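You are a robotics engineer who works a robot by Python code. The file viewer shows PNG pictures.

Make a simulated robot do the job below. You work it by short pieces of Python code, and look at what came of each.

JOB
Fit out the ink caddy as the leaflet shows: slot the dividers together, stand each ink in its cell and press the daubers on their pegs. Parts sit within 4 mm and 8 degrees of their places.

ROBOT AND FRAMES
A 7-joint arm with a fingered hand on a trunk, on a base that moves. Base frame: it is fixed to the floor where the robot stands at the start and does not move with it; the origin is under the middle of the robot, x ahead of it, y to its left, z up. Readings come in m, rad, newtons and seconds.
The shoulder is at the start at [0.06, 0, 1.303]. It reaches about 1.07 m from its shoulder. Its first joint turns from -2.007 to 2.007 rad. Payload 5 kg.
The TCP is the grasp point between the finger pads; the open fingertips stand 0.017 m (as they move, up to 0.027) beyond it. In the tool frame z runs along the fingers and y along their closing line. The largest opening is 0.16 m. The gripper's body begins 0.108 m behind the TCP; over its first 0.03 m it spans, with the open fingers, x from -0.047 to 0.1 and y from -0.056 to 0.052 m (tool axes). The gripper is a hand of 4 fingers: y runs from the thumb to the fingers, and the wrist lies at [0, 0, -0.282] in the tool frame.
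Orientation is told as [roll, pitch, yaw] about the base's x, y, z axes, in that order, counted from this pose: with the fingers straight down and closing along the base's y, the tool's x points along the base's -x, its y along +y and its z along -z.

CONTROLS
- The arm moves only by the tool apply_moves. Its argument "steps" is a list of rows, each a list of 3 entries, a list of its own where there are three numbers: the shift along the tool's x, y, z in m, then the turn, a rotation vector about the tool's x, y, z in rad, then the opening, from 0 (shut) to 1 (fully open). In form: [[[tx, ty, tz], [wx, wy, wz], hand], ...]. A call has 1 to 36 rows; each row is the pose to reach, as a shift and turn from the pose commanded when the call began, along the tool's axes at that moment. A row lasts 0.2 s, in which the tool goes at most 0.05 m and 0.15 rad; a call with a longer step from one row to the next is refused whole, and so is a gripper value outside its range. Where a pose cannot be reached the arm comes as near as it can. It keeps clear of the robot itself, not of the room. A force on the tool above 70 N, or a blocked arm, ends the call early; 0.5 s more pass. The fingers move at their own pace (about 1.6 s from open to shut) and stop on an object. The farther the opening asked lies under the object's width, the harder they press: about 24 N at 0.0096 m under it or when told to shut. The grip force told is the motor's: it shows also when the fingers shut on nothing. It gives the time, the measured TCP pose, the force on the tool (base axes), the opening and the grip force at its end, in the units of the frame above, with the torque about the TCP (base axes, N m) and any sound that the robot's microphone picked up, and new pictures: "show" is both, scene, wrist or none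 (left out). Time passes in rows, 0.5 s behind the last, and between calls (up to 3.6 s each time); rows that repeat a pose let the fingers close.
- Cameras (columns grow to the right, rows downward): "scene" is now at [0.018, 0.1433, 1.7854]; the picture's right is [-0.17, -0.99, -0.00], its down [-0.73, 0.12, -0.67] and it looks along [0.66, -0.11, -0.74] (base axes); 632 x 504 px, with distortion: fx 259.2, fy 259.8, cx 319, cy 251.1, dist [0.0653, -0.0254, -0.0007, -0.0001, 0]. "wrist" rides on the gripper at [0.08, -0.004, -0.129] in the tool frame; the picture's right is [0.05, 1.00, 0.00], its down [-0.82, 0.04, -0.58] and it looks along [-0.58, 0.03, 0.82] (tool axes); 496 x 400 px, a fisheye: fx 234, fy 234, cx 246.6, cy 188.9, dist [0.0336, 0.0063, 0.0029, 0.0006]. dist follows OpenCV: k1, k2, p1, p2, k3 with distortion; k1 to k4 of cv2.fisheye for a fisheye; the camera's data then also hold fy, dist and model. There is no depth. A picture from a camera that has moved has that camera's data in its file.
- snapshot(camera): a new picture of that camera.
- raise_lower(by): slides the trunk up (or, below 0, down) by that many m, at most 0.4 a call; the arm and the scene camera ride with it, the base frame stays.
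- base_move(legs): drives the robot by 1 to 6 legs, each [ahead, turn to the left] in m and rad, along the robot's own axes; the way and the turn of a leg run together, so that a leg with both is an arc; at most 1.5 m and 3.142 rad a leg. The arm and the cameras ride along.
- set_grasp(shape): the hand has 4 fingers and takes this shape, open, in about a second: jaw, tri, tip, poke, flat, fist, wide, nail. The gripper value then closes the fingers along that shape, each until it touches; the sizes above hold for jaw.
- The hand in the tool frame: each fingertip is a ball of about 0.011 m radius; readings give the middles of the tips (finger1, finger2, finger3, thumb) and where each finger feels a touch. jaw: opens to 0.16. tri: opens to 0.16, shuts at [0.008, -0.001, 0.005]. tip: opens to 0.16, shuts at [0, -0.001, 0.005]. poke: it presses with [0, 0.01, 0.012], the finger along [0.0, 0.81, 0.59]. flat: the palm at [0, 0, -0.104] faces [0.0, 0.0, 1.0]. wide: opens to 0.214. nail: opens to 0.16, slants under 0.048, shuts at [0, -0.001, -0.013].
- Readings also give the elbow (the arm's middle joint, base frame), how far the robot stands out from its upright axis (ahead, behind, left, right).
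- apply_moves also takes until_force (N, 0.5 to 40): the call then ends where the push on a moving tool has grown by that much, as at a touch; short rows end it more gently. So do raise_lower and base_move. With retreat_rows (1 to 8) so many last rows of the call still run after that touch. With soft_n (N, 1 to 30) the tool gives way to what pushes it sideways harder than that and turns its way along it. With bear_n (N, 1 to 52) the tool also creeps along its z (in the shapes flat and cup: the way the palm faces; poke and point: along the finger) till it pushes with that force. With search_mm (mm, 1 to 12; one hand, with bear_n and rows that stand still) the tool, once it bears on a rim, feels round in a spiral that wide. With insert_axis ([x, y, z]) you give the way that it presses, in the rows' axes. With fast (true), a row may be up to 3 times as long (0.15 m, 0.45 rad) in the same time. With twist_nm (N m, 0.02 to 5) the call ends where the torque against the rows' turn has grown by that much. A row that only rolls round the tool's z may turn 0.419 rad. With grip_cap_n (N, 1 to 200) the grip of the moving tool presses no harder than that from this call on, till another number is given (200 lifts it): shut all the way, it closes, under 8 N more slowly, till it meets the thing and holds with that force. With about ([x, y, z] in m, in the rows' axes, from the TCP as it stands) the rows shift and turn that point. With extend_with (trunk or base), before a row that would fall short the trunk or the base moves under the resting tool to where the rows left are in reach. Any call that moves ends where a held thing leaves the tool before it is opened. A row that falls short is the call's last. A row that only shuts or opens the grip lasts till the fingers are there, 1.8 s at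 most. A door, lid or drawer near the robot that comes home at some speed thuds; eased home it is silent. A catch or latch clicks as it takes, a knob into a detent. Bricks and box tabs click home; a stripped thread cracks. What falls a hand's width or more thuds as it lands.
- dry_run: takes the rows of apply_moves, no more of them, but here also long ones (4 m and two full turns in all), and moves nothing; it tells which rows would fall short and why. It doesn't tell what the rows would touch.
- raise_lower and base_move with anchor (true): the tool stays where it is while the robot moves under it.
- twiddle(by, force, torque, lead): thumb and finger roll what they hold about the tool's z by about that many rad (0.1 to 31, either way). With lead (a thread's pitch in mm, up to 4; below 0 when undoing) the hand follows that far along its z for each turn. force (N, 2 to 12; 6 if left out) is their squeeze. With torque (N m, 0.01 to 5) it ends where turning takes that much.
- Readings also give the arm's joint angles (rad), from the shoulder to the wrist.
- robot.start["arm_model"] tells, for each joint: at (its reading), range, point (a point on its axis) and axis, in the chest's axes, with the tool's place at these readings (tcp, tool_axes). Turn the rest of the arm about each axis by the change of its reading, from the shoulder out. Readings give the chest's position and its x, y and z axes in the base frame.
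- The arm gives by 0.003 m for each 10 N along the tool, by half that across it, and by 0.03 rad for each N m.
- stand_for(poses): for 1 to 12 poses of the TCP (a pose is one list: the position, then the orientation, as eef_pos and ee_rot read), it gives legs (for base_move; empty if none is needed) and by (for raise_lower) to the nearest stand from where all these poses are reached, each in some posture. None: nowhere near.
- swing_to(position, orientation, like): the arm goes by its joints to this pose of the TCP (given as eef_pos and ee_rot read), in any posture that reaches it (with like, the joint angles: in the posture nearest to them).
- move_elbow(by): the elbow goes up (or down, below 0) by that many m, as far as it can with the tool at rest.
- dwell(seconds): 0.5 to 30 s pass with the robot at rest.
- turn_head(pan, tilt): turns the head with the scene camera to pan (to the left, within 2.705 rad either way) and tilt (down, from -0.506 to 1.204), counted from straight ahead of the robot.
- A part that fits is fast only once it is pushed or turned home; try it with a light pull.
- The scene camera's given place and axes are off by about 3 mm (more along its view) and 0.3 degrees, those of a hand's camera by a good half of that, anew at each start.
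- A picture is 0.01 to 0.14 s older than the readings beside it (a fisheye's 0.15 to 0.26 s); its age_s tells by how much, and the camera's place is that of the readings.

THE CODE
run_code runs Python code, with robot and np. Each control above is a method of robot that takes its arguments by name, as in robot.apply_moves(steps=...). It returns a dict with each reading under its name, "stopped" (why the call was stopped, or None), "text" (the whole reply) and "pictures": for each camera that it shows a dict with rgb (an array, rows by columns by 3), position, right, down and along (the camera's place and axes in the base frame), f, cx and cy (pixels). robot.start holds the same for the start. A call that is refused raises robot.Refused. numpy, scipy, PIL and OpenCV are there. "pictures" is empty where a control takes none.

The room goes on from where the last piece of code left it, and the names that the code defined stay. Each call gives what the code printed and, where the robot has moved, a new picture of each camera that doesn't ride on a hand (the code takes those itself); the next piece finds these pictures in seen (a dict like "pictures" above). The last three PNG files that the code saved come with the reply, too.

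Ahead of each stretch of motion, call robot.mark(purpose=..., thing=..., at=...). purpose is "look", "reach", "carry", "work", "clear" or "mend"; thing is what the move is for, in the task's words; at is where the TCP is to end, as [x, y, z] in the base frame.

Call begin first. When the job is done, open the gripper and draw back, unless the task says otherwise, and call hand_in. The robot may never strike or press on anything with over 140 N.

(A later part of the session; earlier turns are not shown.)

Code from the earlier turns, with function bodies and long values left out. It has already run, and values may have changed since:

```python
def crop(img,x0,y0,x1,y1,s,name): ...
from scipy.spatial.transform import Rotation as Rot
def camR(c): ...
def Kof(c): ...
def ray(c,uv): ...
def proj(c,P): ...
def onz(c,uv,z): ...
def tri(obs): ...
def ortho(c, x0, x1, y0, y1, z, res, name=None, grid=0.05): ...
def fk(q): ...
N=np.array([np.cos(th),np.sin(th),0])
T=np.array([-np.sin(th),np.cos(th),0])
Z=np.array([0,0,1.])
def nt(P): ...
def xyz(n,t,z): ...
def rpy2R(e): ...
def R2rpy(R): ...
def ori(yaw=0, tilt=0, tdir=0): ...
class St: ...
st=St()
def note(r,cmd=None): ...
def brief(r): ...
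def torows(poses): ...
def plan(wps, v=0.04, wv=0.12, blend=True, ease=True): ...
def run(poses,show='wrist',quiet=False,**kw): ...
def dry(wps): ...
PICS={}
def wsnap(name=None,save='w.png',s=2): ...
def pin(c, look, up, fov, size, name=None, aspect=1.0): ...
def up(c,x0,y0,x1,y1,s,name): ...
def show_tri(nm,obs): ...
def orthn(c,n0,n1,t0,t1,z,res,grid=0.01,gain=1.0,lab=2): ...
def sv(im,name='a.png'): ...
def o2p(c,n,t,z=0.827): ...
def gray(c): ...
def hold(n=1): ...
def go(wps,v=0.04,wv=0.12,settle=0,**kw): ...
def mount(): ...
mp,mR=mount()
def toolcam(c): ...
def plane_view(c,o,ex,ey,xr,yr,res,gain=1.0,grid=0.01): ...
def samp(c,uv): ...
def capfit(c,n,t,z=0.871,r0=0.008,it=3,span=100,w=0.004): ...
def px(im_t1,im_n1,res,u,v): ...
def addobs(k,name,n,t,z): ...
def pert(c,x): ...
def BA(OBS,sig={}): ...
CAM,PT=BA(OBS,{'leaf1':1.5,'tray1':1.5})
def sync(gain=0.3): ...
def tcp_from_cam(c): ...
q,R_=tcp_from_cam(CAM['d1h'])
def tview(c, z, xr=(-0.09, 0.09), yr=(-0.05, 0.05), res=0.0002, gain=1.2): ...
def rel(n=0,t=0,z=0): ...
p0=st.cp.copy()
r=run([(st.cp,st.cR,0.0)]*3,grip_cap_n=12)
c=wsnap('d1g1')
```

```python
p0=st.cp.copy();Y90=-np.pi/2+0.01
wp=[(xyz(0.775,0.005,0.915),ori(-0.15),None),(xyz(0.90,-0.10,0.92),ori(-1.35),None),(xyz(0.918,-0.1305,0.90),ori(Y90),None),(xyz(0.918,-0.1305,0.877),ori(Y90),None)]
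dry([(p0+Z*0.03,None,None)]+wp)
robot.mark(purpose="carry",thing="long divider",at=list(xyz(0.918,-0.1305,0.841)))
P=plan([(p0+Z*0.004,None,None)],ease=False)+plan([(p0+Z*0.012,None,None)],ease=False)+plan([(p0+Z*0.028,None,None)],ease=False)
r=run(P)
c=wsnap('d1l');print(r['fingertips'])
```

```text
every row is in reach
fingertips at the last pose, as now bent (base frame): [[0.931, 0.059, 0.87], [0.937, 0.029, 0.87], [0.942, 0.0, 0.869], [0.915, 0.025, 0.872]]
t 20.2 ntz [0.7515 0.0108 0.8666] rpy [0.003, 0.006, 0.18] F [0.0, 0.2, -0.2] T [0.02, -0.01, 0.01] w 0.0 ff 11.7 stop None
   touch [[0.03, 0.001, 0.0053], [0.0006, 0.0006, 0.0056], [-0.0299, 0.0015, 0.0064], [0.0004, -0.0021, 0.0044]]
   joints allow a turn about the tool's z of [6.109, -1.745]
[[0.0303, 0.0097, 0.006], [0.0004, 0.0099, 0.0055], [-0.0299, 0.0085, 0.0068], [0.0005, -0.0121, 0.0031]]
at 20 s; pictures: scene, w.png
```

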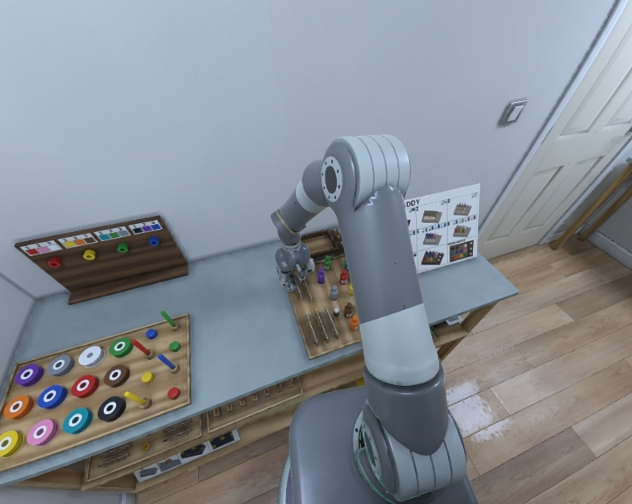

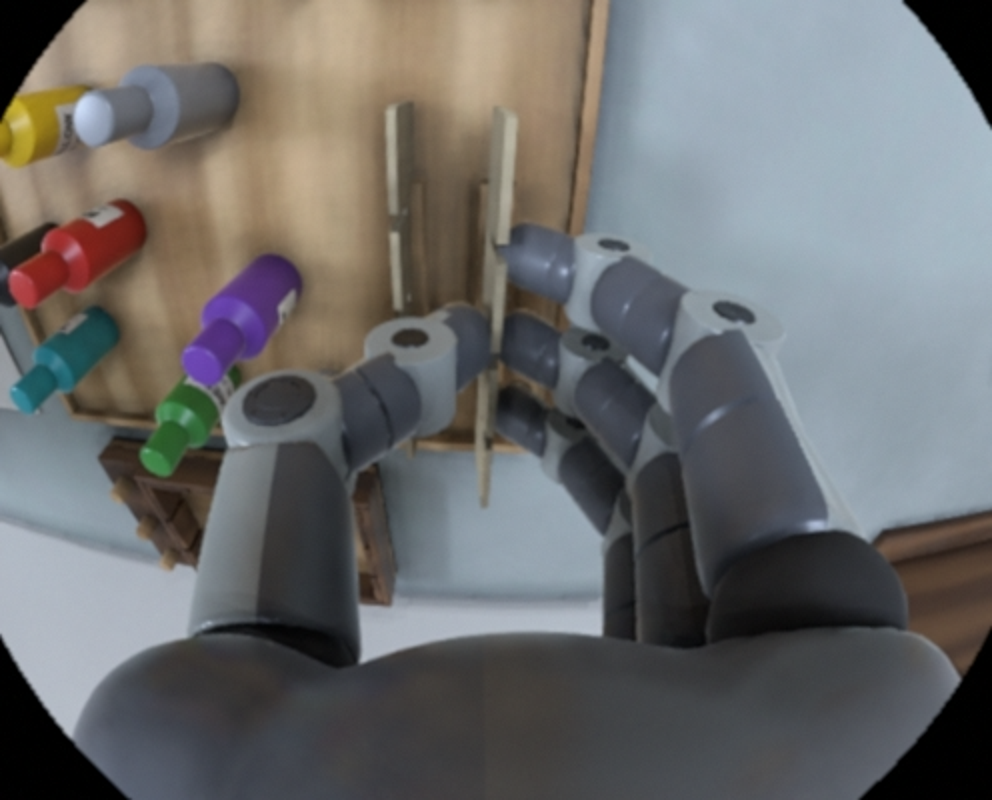

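```python
c=PICS['d1l']
sv(np.hstack([tview(c,-0.002,yr=(-0.015,0.015),res=0.00015),tview(c,0.029,yr=(-0.015,0.015),res=0.00015),tview(PICS['d1g1'],0.029,yr=(-0.045,0.015),res=0.00015)]),'a.png')
```

```text
at 20 s; pictures: a.png
```

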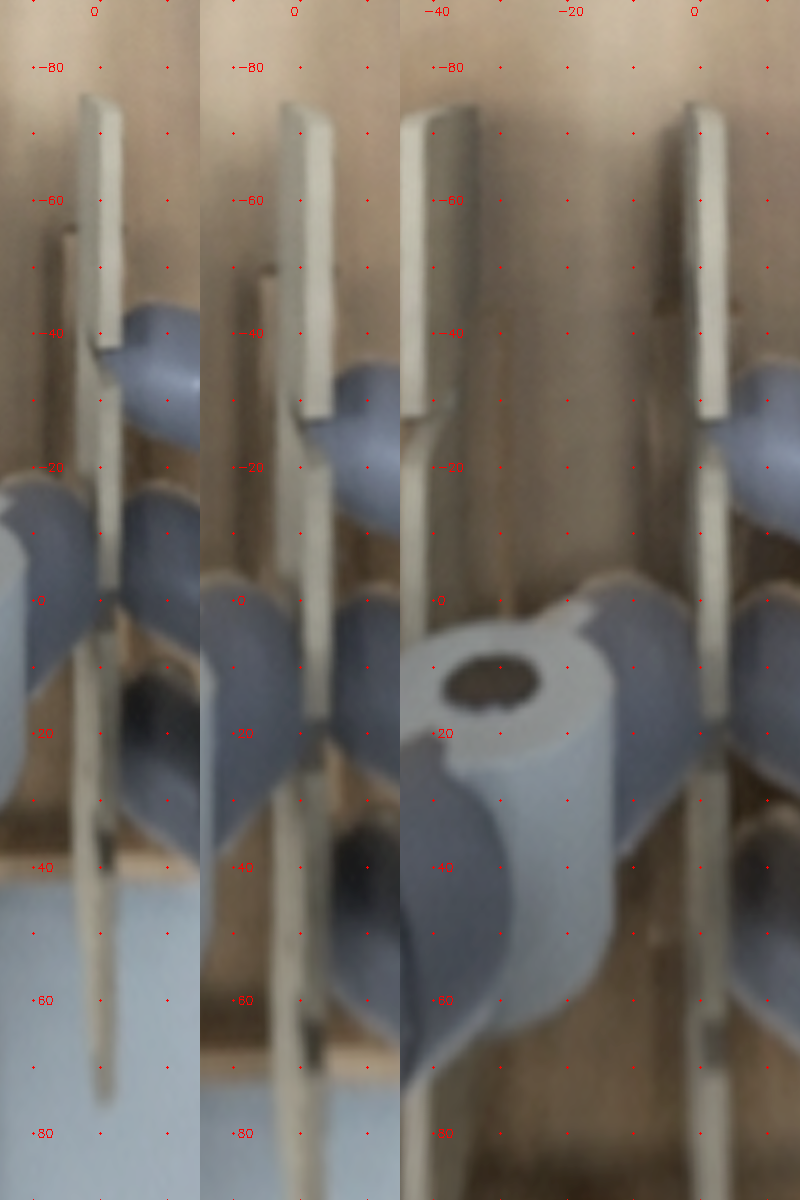

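```python
wp=[(xyz(0.76,0.012,0.905),ori(-0.03,0.0),None),(xyz(0.80,-0.01,0.922),ori(-0.4,0.03),None),(xyz(0.90,-0.11,0.918),ori(-1.4,0.09),None),(xyz(0.917,-0.1305,0.897),ori(Y90,0.10),None),(xyz(0.917,-0.1305,0.875),ori(Y90,0.10),None)]
r=go(wp,v=0.03,wv=0.125,settle=2)
c=wsnap('d1c');print(r['joint angles'])
sv(orthn(c,0.86,1.01,-0.27,-0.03,0.8325,0.0002,gain=1.4),'a.png')
```

```text
t 24.0 ntz [ 0.9174 -0.1298  0.8751] rpy [0.099, -0.003, -1.391] F [-0.8, 1.3, 0.1] T [0.01, -0.01, -0.01] w 0.0 ff 12.6 stop None
   mean force [-0.07, 0.06, -0.16]
   touch [[0.0299, 0.001, 0.006], [0.0, 0.0014, 0.0055], [-0.0305, 0.0007, 0.0058], [0.0007, -0.0023, 0.0054]]
   joints allow a turn about the tool's z of [4.363, -2.793]
[-0.091, 0.958, -0.101, 1.222, -0.145, 1.016, -0.494]
at 24 s; pictures: scene, w.png, a.png
```

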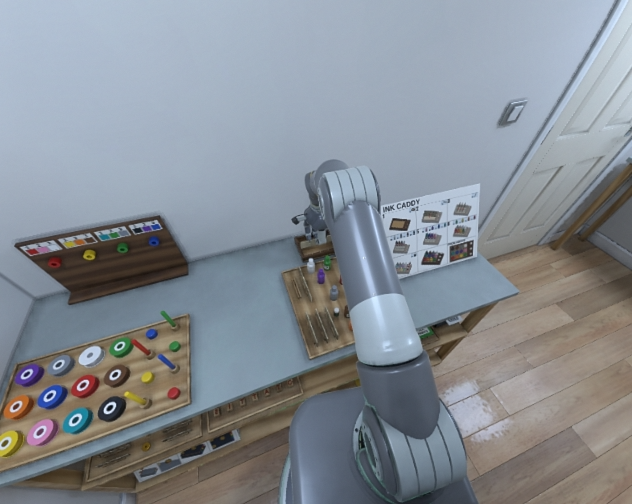

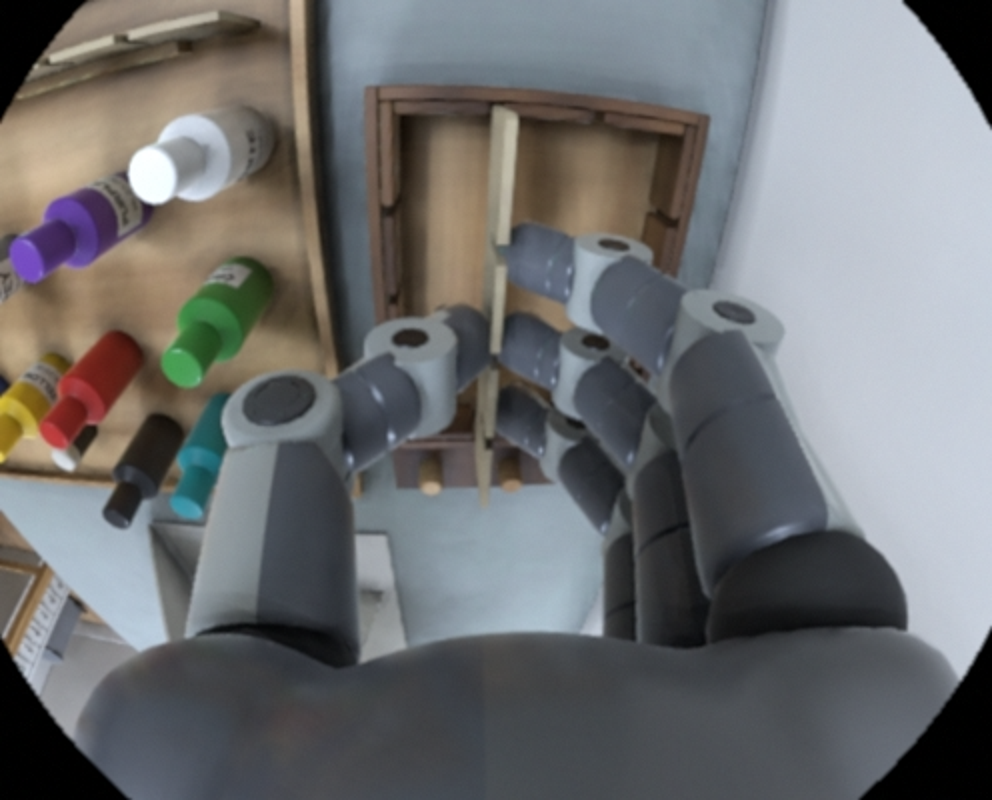

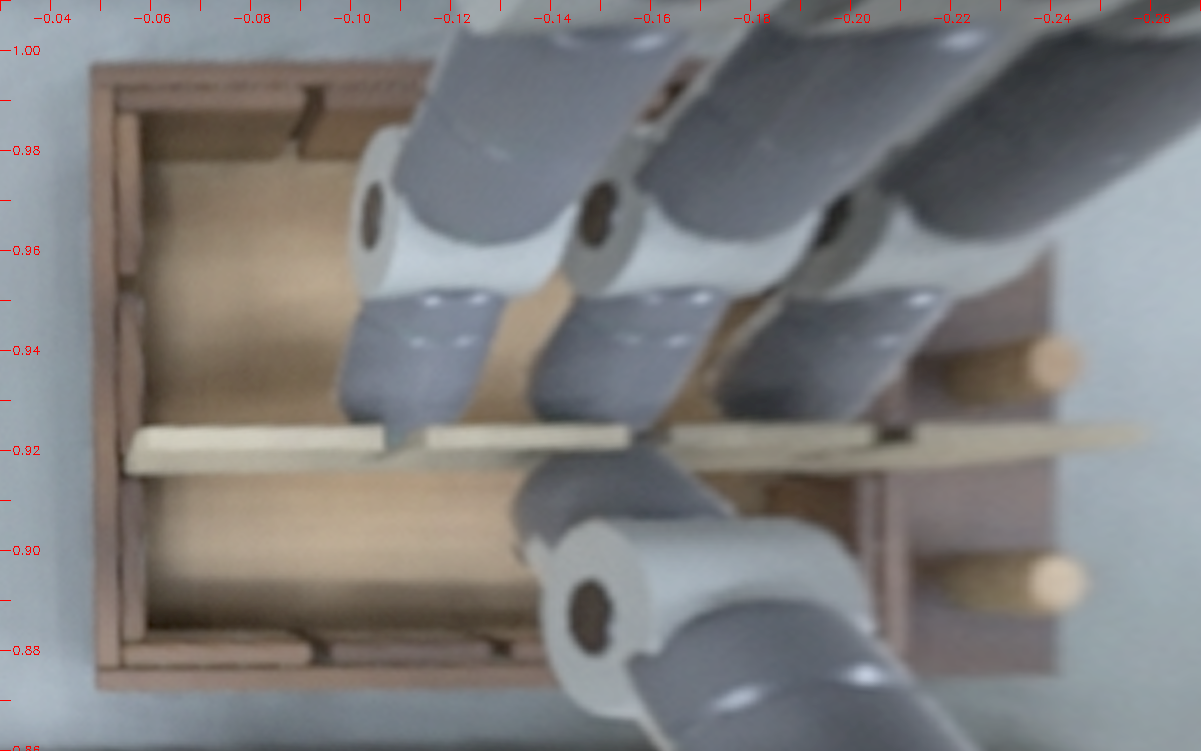

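```python
print(nt(c['position']))
def turn_about(pt,rv,p=None,R=None):
    p=st.cp if p is None else p;R=st.cR if R is None else R
    Q=Rot.from_rotvec(rv).as_matrix();return pt+Q@(p-pt),Q@R
bot=st.cp+st.cR@np.array([0,-0.002,0.029])
p1,R1=turn_about(bot,np.cross(-Z,N)*0.025)
r=go([(p1+xyz(0.001,-0.0005,-0.0105),R1,None)],v=0.008,settle=2)
c=wsnap('d1c2');print(nt(c['position']))
sv(orthn(c,0.865,1.005,-0.25,-0.04,0.8325,0.00016,gain=1.4),'a.png')
```

```text
[ 0.8989 -0.0487  1.0018]
t 25.0 ntz [ 0.9176 -0.1293  0.864 ] rpy [0.124, 0.003, -1.386] F [-1.5, 0.5, -0.7] T [0.0, -0.03, 0.01] w 0.0 ff 12.3 stop None
   mean force [0.05, 0.9, 0.15]
   touch [[0.0299, 0.0005, 0.0068], [-0.0002, 0.0012, 0.0061], [-0.0301, 0.0016, 0.0061], [0.0001, -0.0018, 0.0057]]
   joints allow a turn about the tool's z of [4.189, -2.967]
[ 0.8965 -0.0501  0.992 ]
at 25 s; pictures: scene, w.png, a.png
```

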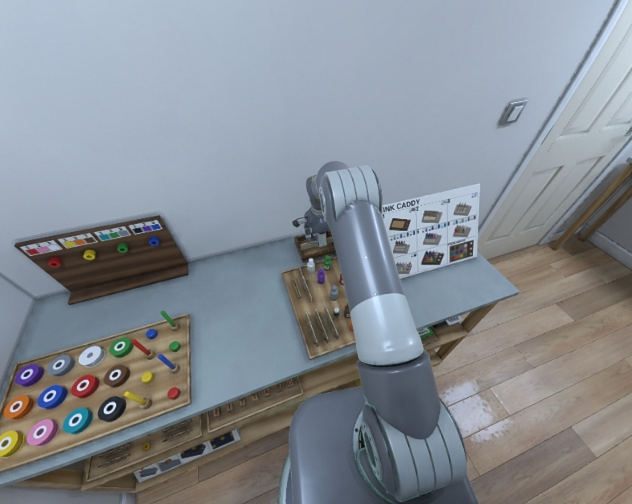

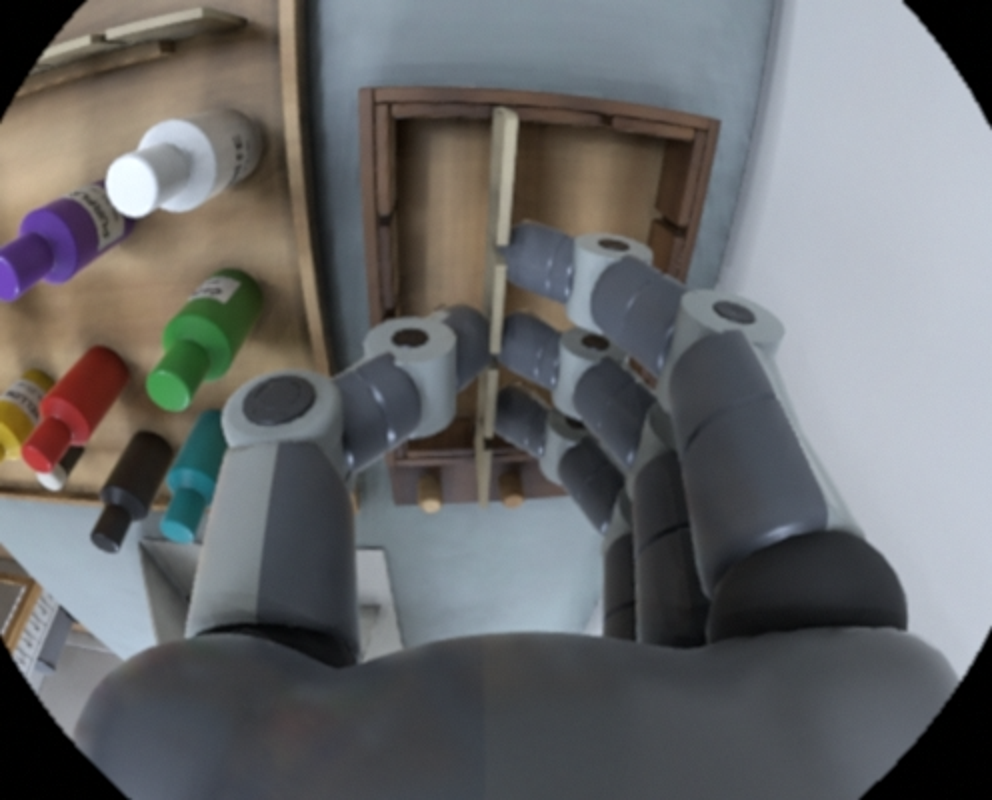

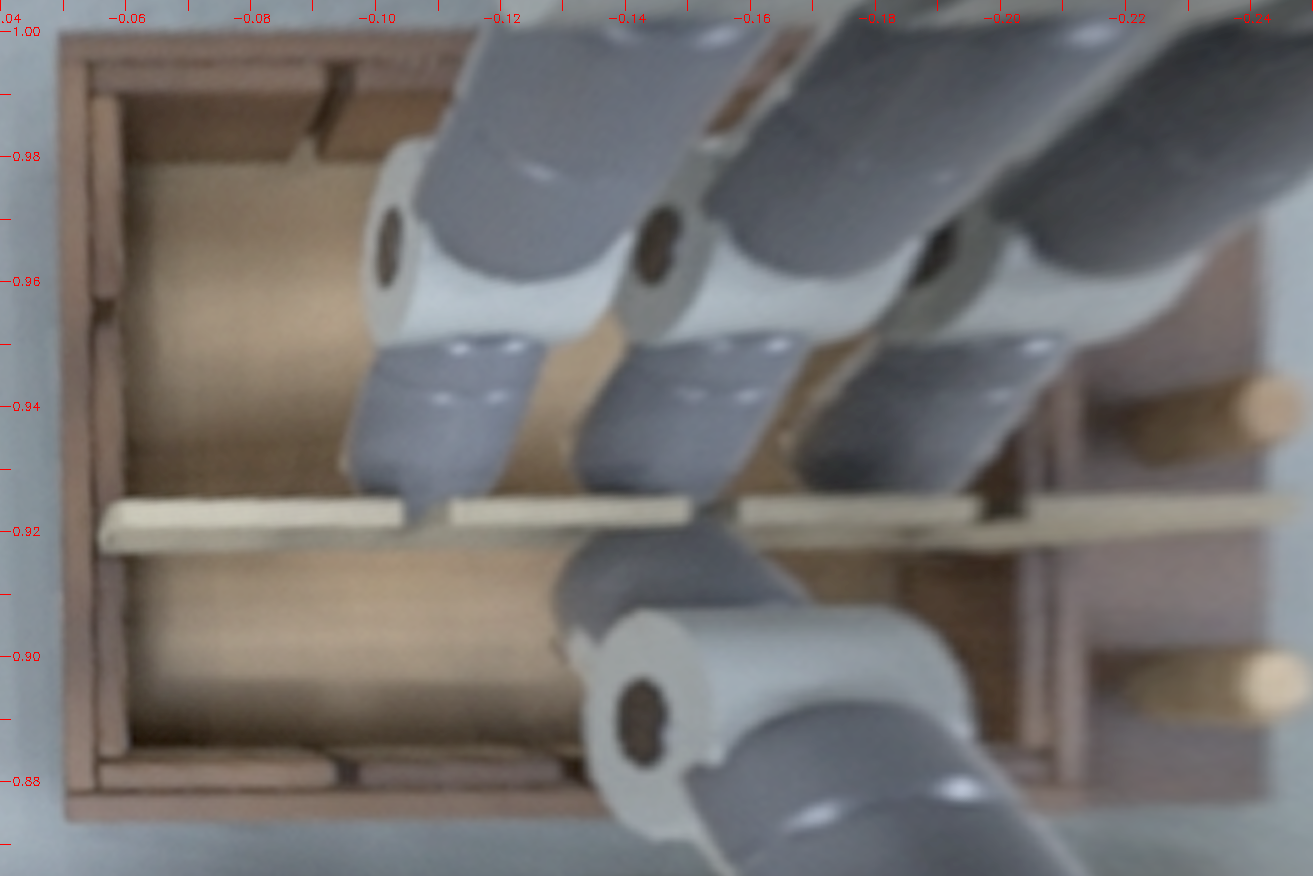

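```python
p1,R1=turn_about(st.cp,Z*0.005)
p1=p1+xyz(0.0009,-0.0004,0)
r=go([(p1-Z*0.001,R1,None),(p1-Z*0.026,R1,None)],v=0.004,until_force=3.0)
c=wsnap('d1i');print(nt(c['position']))
sv(orthn(c,0.865,1.005,-0.25,-0.04,0.8325,0.00016,gain=1.4),'a.png')
```

```text
t 27.1 ntz [ 0.9176 -0.1292  0.8427] rpy [0.124, 0.003, -1.384] F [0.1, 2.0, 1.4] T [-0.01, 0.01, 0.0] w 0.0 ff 12.2 stop stopped in row 8: the force on the tool changed by as much as was asked; the commanded pose now lies on the row's line, as far along as the tool got
   touch [[0.0304, 0.001, 0.0059], [0.0005, 0.001, 0.0052], [-0.0297, 0.0011, 0.0053], [0.0003, -0.0025, 0.0052]]
   joints allow a turn about the tool's z of [4.189, -2.967]
   stopped in row 8 the force on the tool changed by as much as was asked; the commanded pose now lies on the row's line, as far along as the tool got
[ 0.8967 -0.0494  0.9704]
at 27 s; pictures: scene, w.png, a.png
```

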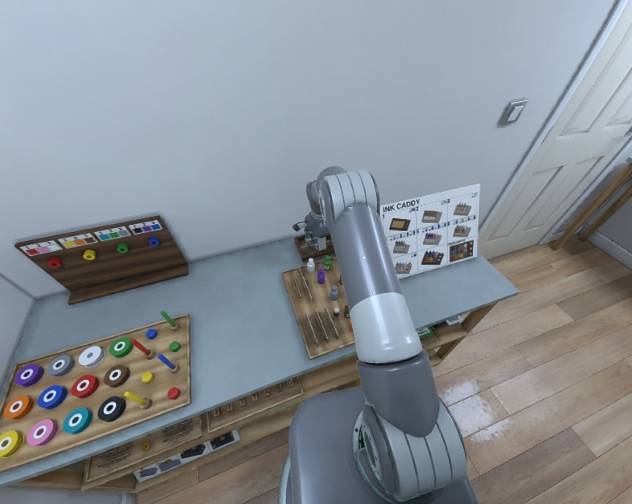

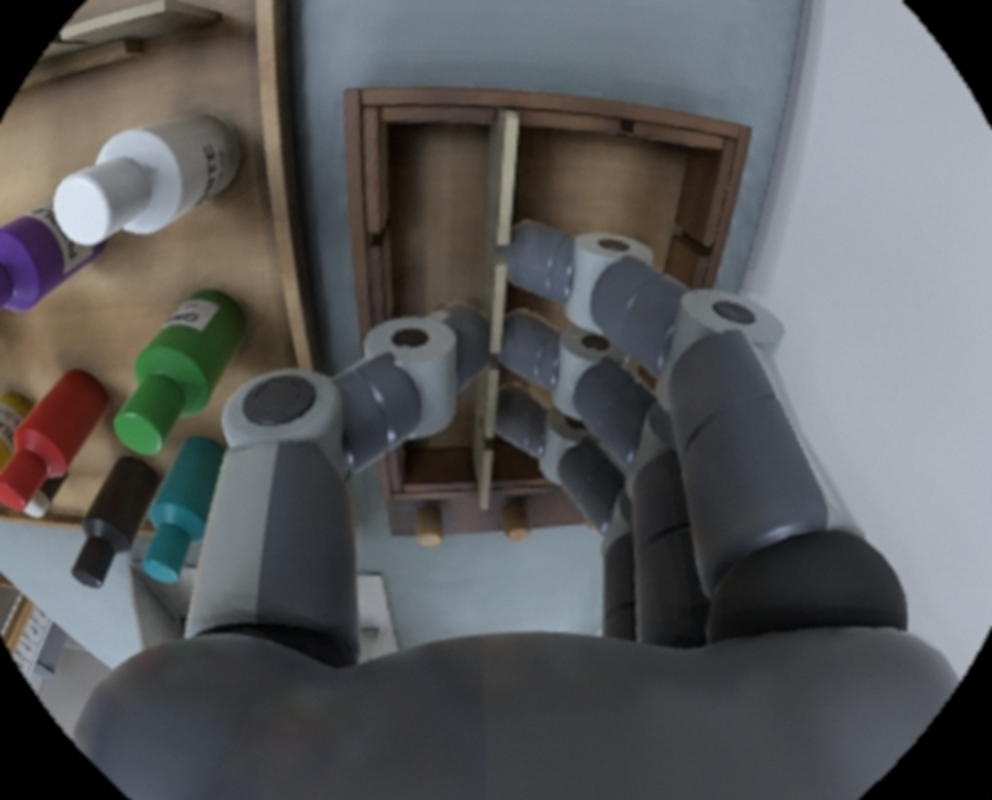

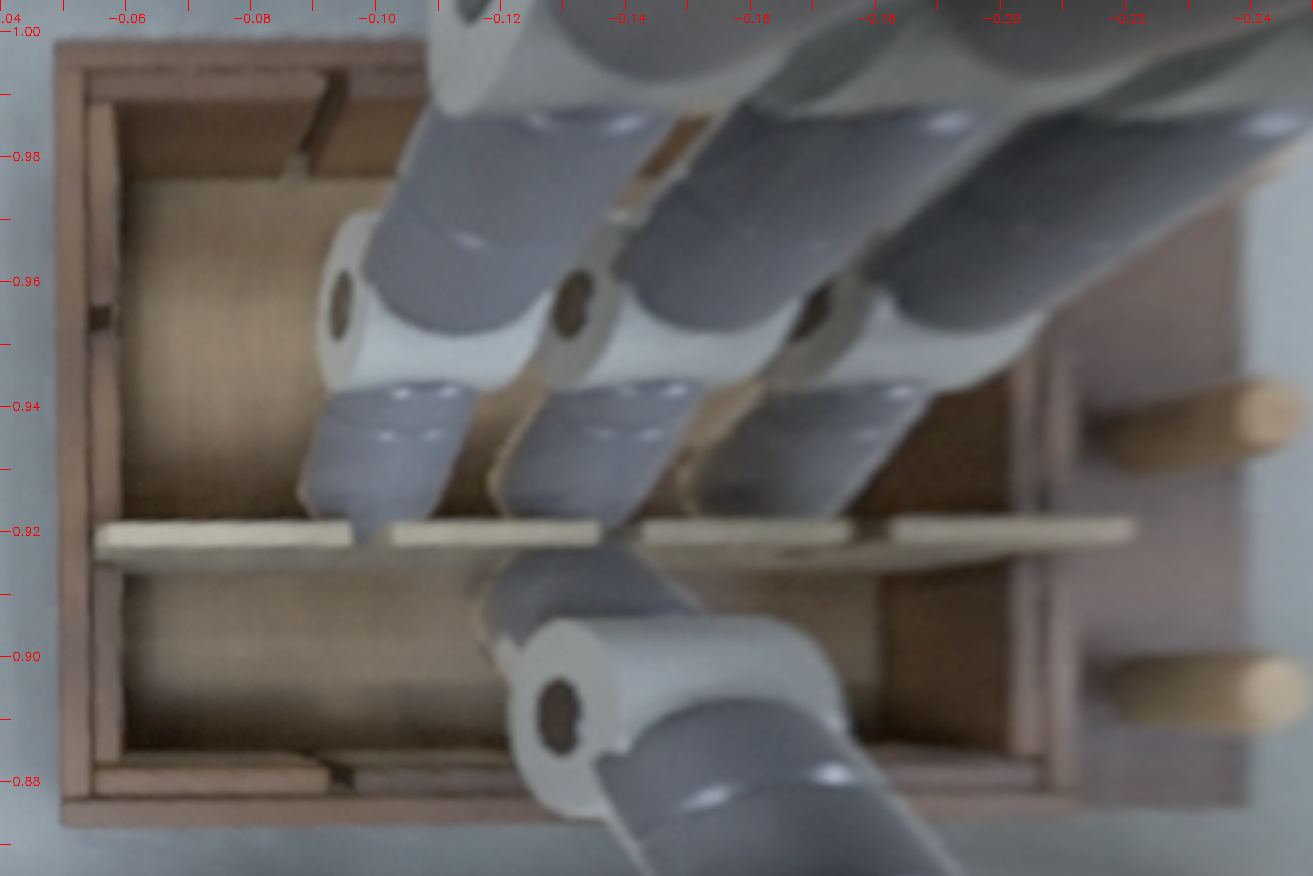

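```python
robot.mark(purpose="work",thing="long divider",at=list(st.cp-Z*0.001))
r=go([(st.cp-Z*0.004,None,None)],v=0.0015,ease=False,until_force=5.0) if False else run(plan([(st.cp-Z*0.0045,None,None)],v=0.0015,ease=False),until_force=5.0)
c=wsnap('d1i2');print(nt(c['position']))
sv(np.hstack([tview(PICS[k],-0.002,yr=(-0.03,0.03),res=0.00015) for k in('d1c2','d1i','d1i2')]),'a.png')
```

```text
t 28.3 ntz [ 0.9179 -0.1292  0.8426] rpy [0.124, 0.003, -1.386] F [-1.6, 0.8, 1.7] T [0.03, -0.02, 0.03] w 0.0 ff 11.6 stop stopped in row 3: the force on the tool changed by as much as was asked; the commanded pose now lies on the row's line, as far along as the tool got
   touch [[0.0297, 0.0007, 0.0049], [0.0006, 0.0013, 0.0049], [-0.0304, 0.0, 0.0051], [0.0001, -0.0018, 0.0046]]
   joints allow a turn about the tool's z of [4.189, -2.967]
   stopped in row 3 the force on the tool changed by as much as was asked; the commanded pose now lies on the row's line, as far along as the tool got
[ 0.897  -0.0493  0.9703]
at 28 s; pictures: scene, w.png, a.png
```

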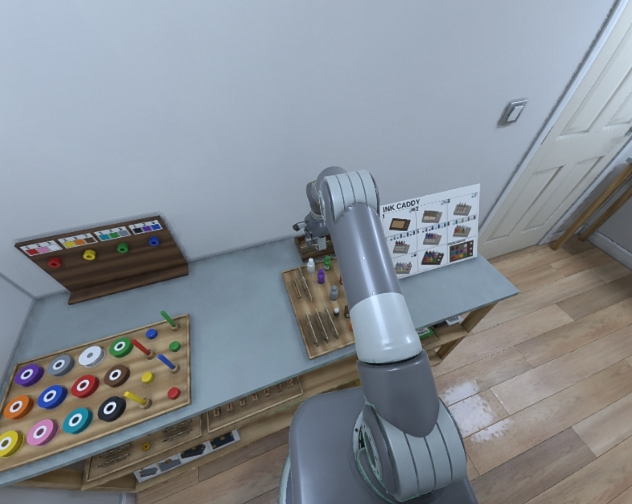

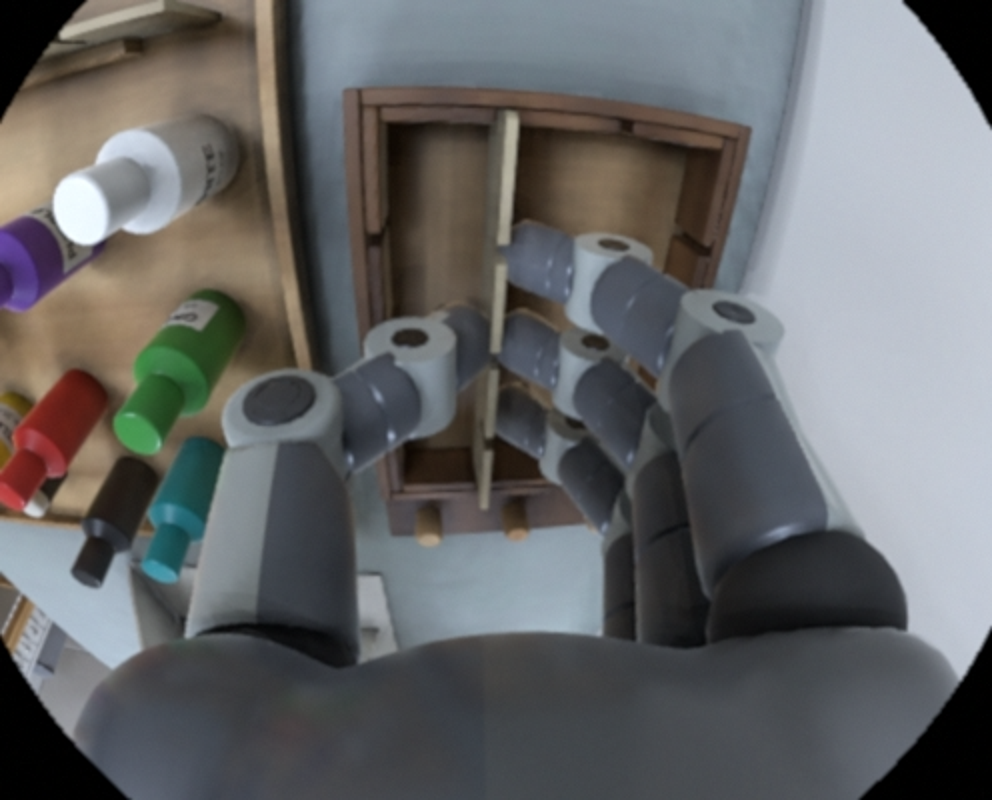

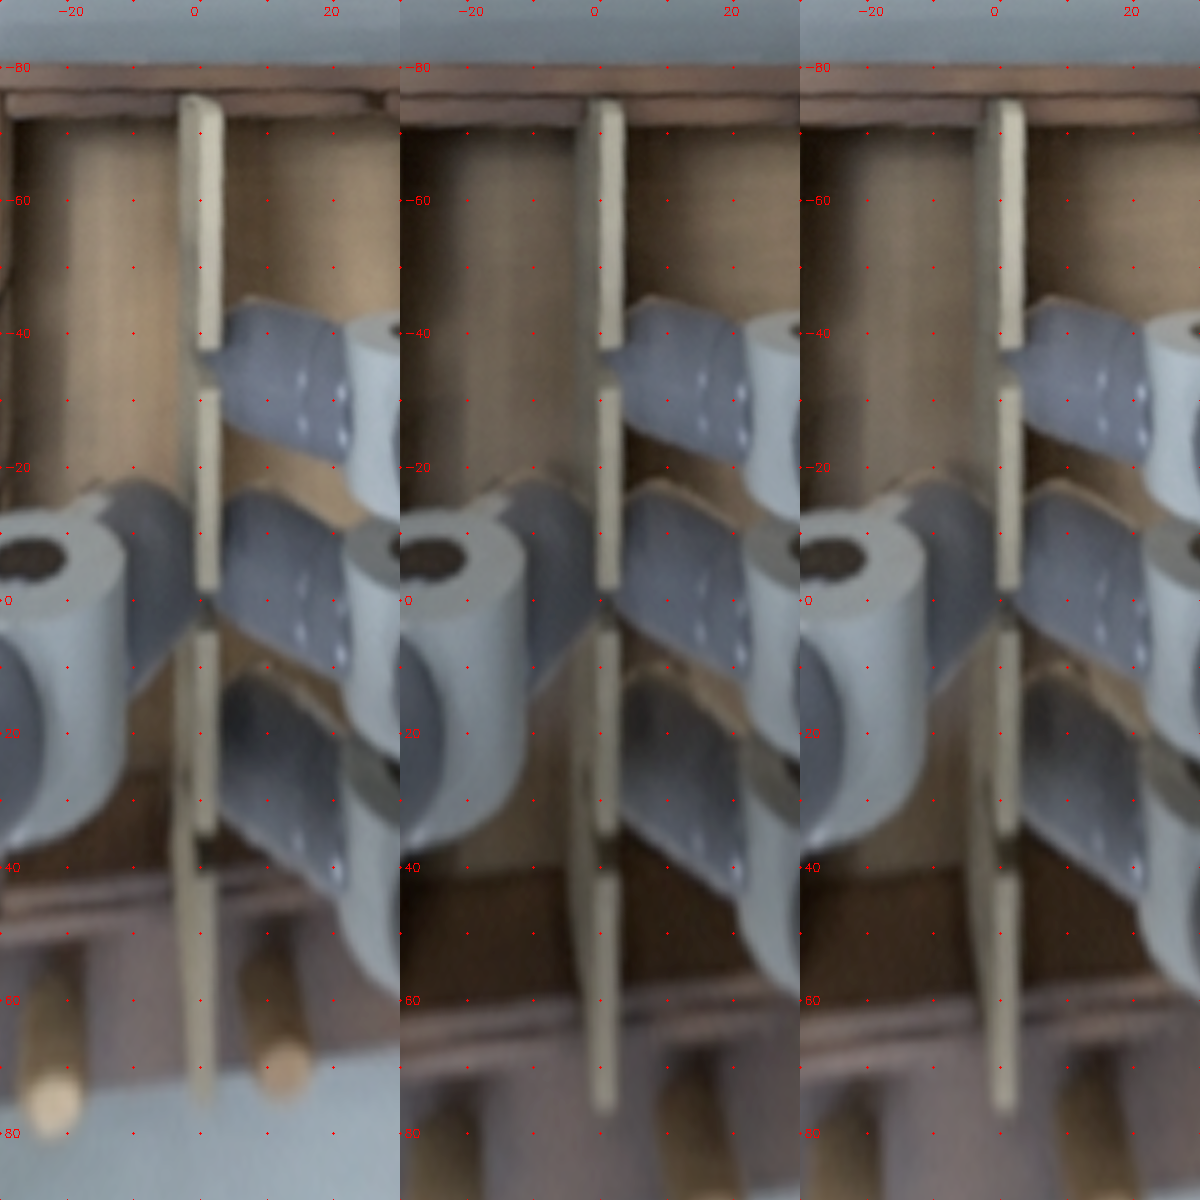

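```python
p0=st.cp.copy()
robot.mark(purpose="clear",thing="long divider",at=list(p0+Z*0.05))
r=run([(p0,st.cR,0.075)]*1+[(p0+Z*0.004,st.cR,0.075),(p0+Z*0.016,st.cR,0.075),(p0+Z*0.04,st.cR,0.075)])
c=wsnap('d1r');print(r['fingertips'])
sv(orthn(c,0.865,1.005,-0.25,-0.04,0.845,0.00016,gain=1.4),'a.png')
```

```text
t 31.0 ntz [ 0.9185 -0.1313  0.883 ] rpy [0.124, 0.003, -1.386] F [0.2, -0.1, 0.3] T [-0.01, -0.02, -0.05] w 0.0111 ff 0.1 stop None
   joints allow a turn about the tool's z of [4.363, -2.967]
[[0.0301, 0.0166, 0.007], [0.0011, 0.0167, 0.0071], [-0.0308, 0.0165, 0.0073], [0.0002, -0.0188, 0.0044]]
at 31 s; pictures: scene, w.png, a.png
```

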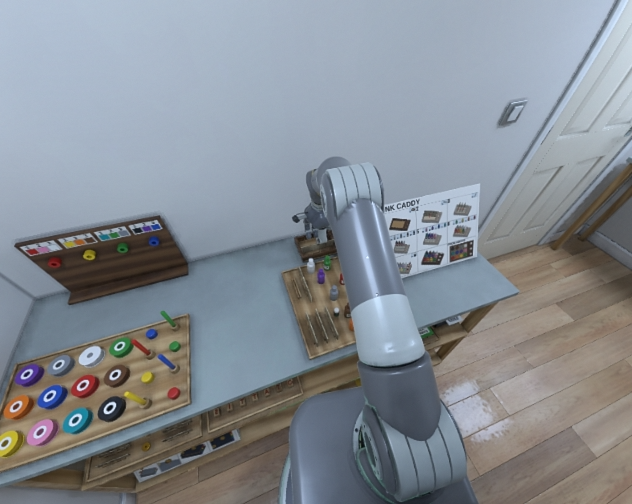

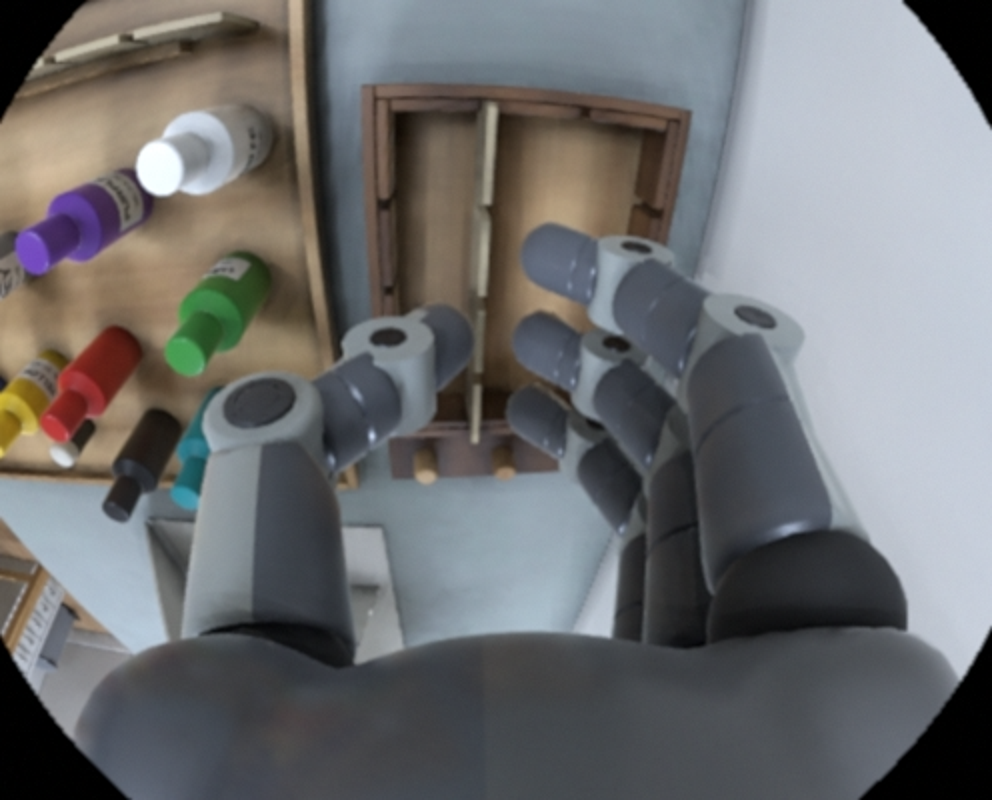

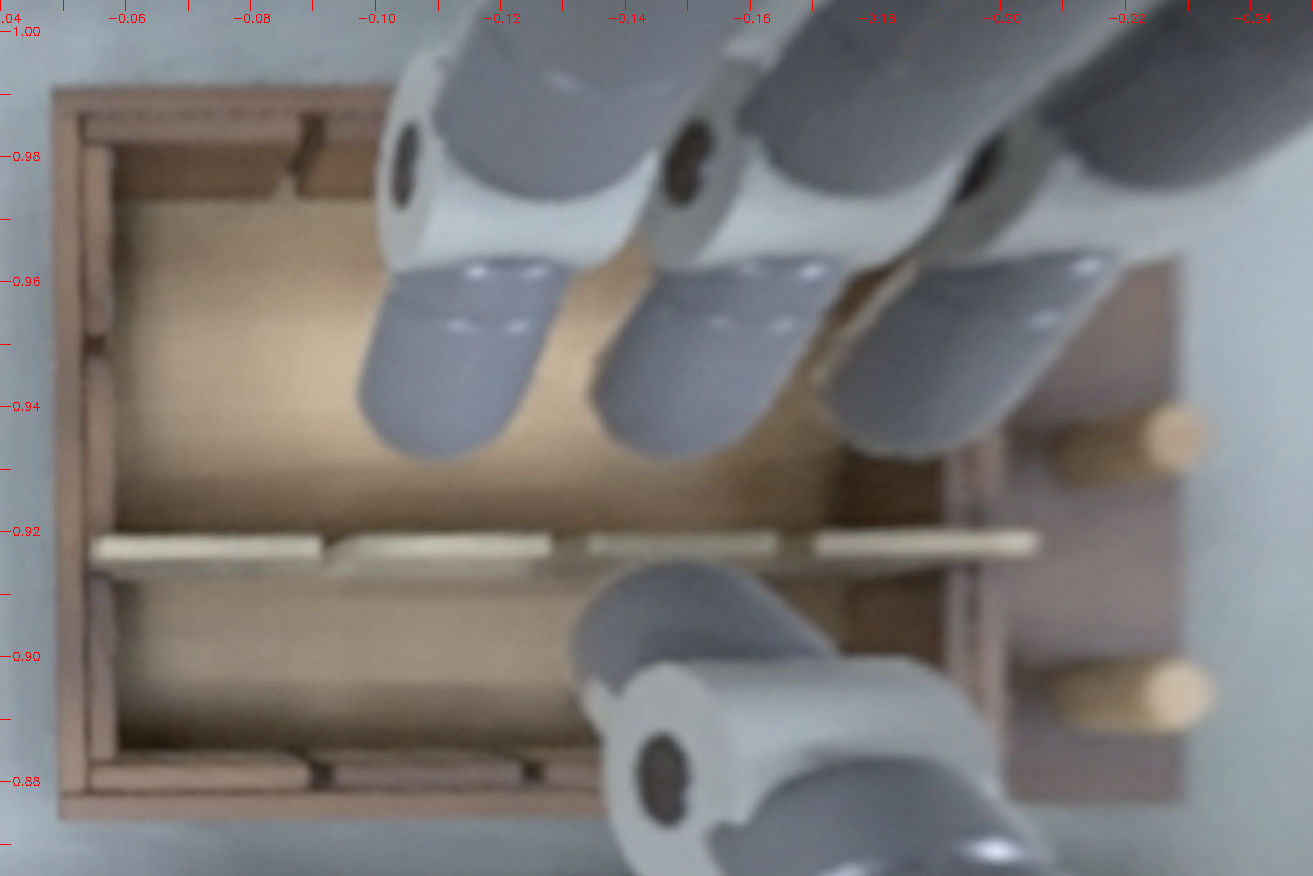

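```python
sync(0.4)
Rg=ori(0.011,0.11,np.pi/2)
robot.mark(purpose="reach",thing="long divider",at=list(xyz(0.7245,-0.0255,0.8415)))
wp=[(xyz(0.905,-0.12,0.907),ori(-1.45,0.11),None),(xyz(0.74,-0.032,0.905),ori(-0.12,0.10,1.4),None),(xyz(0.7245,-0.0255,0.885),Rg,None),(xyz(0.7245,-0.0255,0.864),Rg,None)]
r=go(wp,v=0.035,wv=0.125,settle=2)
c=wsnap('d2h');print(r['fingertips'],nt(c['position']))
def ortho_rel(c,z,dn=(-0.09,0.09),dt=(-0.05,0.05),res=0.0002,gain=1.3):
    # level view in bench axes, with the camera placed from the TCP reading and the mean mount; origin at the TCP
    d=dict(c);d['position']=c['tcp']+c['R']@mp;d['right'],d['down'],d['along']=(c['R']@mR).T
    o=np.array([c['tcp'][0],c['tcp'][1],z])
    return plane_view(d,o,-T,-N,(-dt[1],-dt[0]),(-dn[1],-dn[0]),res,gain)
sv(ortho_rel(c,0.8425,(-0.06,0.11),(-0.09,0.05)),'a.png')
```

```text
t 34.6 ntz [ 0.7255 -0.0265  0.8652] rpy [0.111, -0.004, 0.184] F [0.6, 0.8, 0.2] T [-0.01, 0.0, -0.01] w 0.0111 ff 0.1 stop None
   mean force [0.09, 0.22, 0.05]
   joints allow a turn about the tool's z of [6.283, -1.745]
[[0.0301, 0.0166, 0.007], [0.0011, 0.0167, 0.0071], [-0.0308, 0.0165, 0.0073], [0.0002, -0.0188, 0.0044]] [ 0.6446 -0.0444  0.9914]
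at 35 s; pictures: scene, w.png, a.png
```

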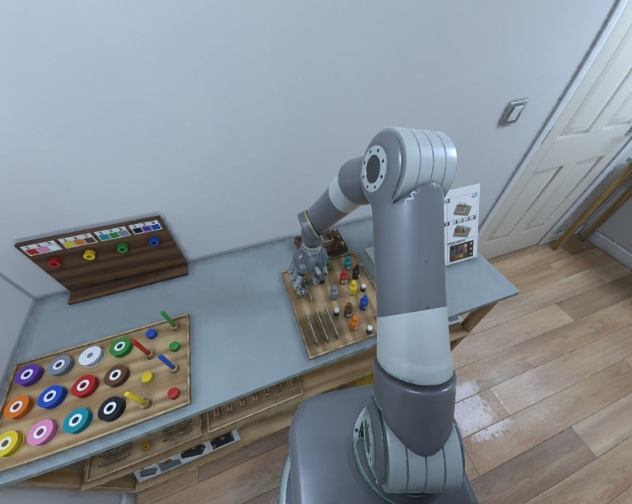

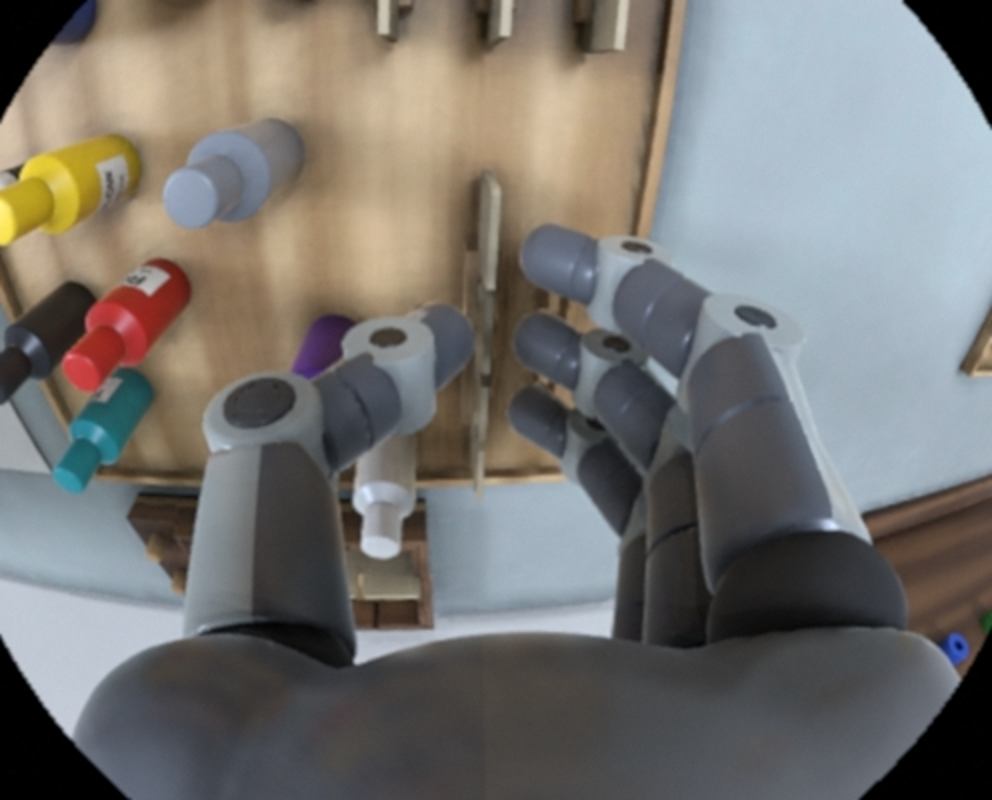

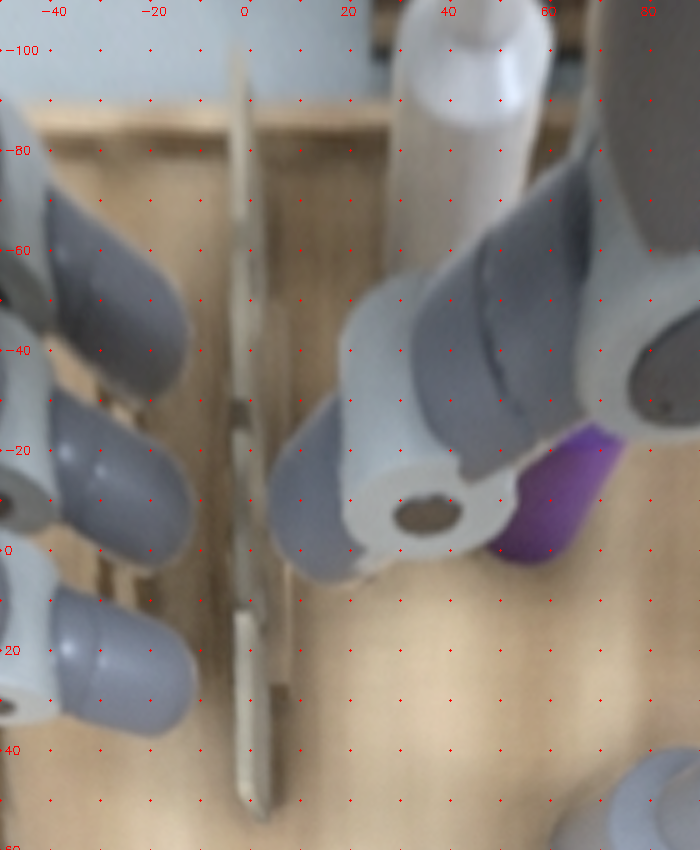

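```python
p0=st.cp.copy()
r=go([(p0+xyz(0,0.0006,-0.0233),None,None)],v=0.008,until_force=2.5)
if r['stopped'] is None and 'touch' not in r:
    r=run([(st.cp,st.cR,0.0)]*2,grip_cap_n=12)
    c=wsnap('d2g')
    robot.mark(purpose="carry",thing="long divider",at=list(xyz(0.953,-0.104,0.844)))
    p0=st.cp.copy()
    r=run([(p0+Z*h,st.cR,0.0) for h in (0.004,0.013,0.03)])
c=wsnap('d2l');print(r['fingertips'])
sv(np.hstack([tview(c,-0.001,xr=(-0.11,0.06),yr=(-0.015,0.015),res=0.00015),tview(c,0.031,xr=(-0.11,0.06),yr=(-0.015,0.015),res=0.00015)]),'a.png')
```

```text
t 36.6 ntz [ 0.7254 -0.0252  0.8406] rpy [0.111, -0.004, 0.184] F [0.4, 0.4, 0.2] T [-0.02, -0.01, -0.02] w 0.0111 ff 0.1 stop None
   joints allow a turn about the tool's z of [6.283, -1.745]
t 38.0 ntz [ 0.7254 -0.0252  0.8405] rpy [0.111, -0.004, 0.184] F [-0.9, 0.2, 0.1] T [-0.01, 0.03, -0.03] w 0.0001 ff 11.6 stop None
   mean force [0.11, 0.04, 0.39]
   touch [[0.03, 0.0017, 0.0058], [-0.0006, 0.001, 0.0055], [-0.0304, 0.001, 0.0048], [-0.0001, -0.0021, 0.0045]]
   joints allow a turn about the tool's z of [6.283, -1.745]
t 39.1 ntz [ 0.7242 -0.0262  0.8704] rpy [0.109, -0.004, 0.184] F [-0.7, 0.0, 0.4] T [-0.01, 0.02, -0.02] w 0.0 ff 11.9 stop None
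   touch [[0.0296, 0.0007, 0.0048], [0.0004, 0.0008, 0.0053], [-0.0307, 0.0011, 0.0045], [0.0007, -0.0018, 0.0053]]
   joints allow a turn about the tool's z of [6.283, -1.745]
[[0.03, 0.0089, 0.0056], [-0.0004, 0.0092, 0.0063], [-0.0306, 0.0095, 0.0059], [-0.0001, -0.0121, 0.0032]]
at 39 s; pictures: scene, w.png, a.png
```

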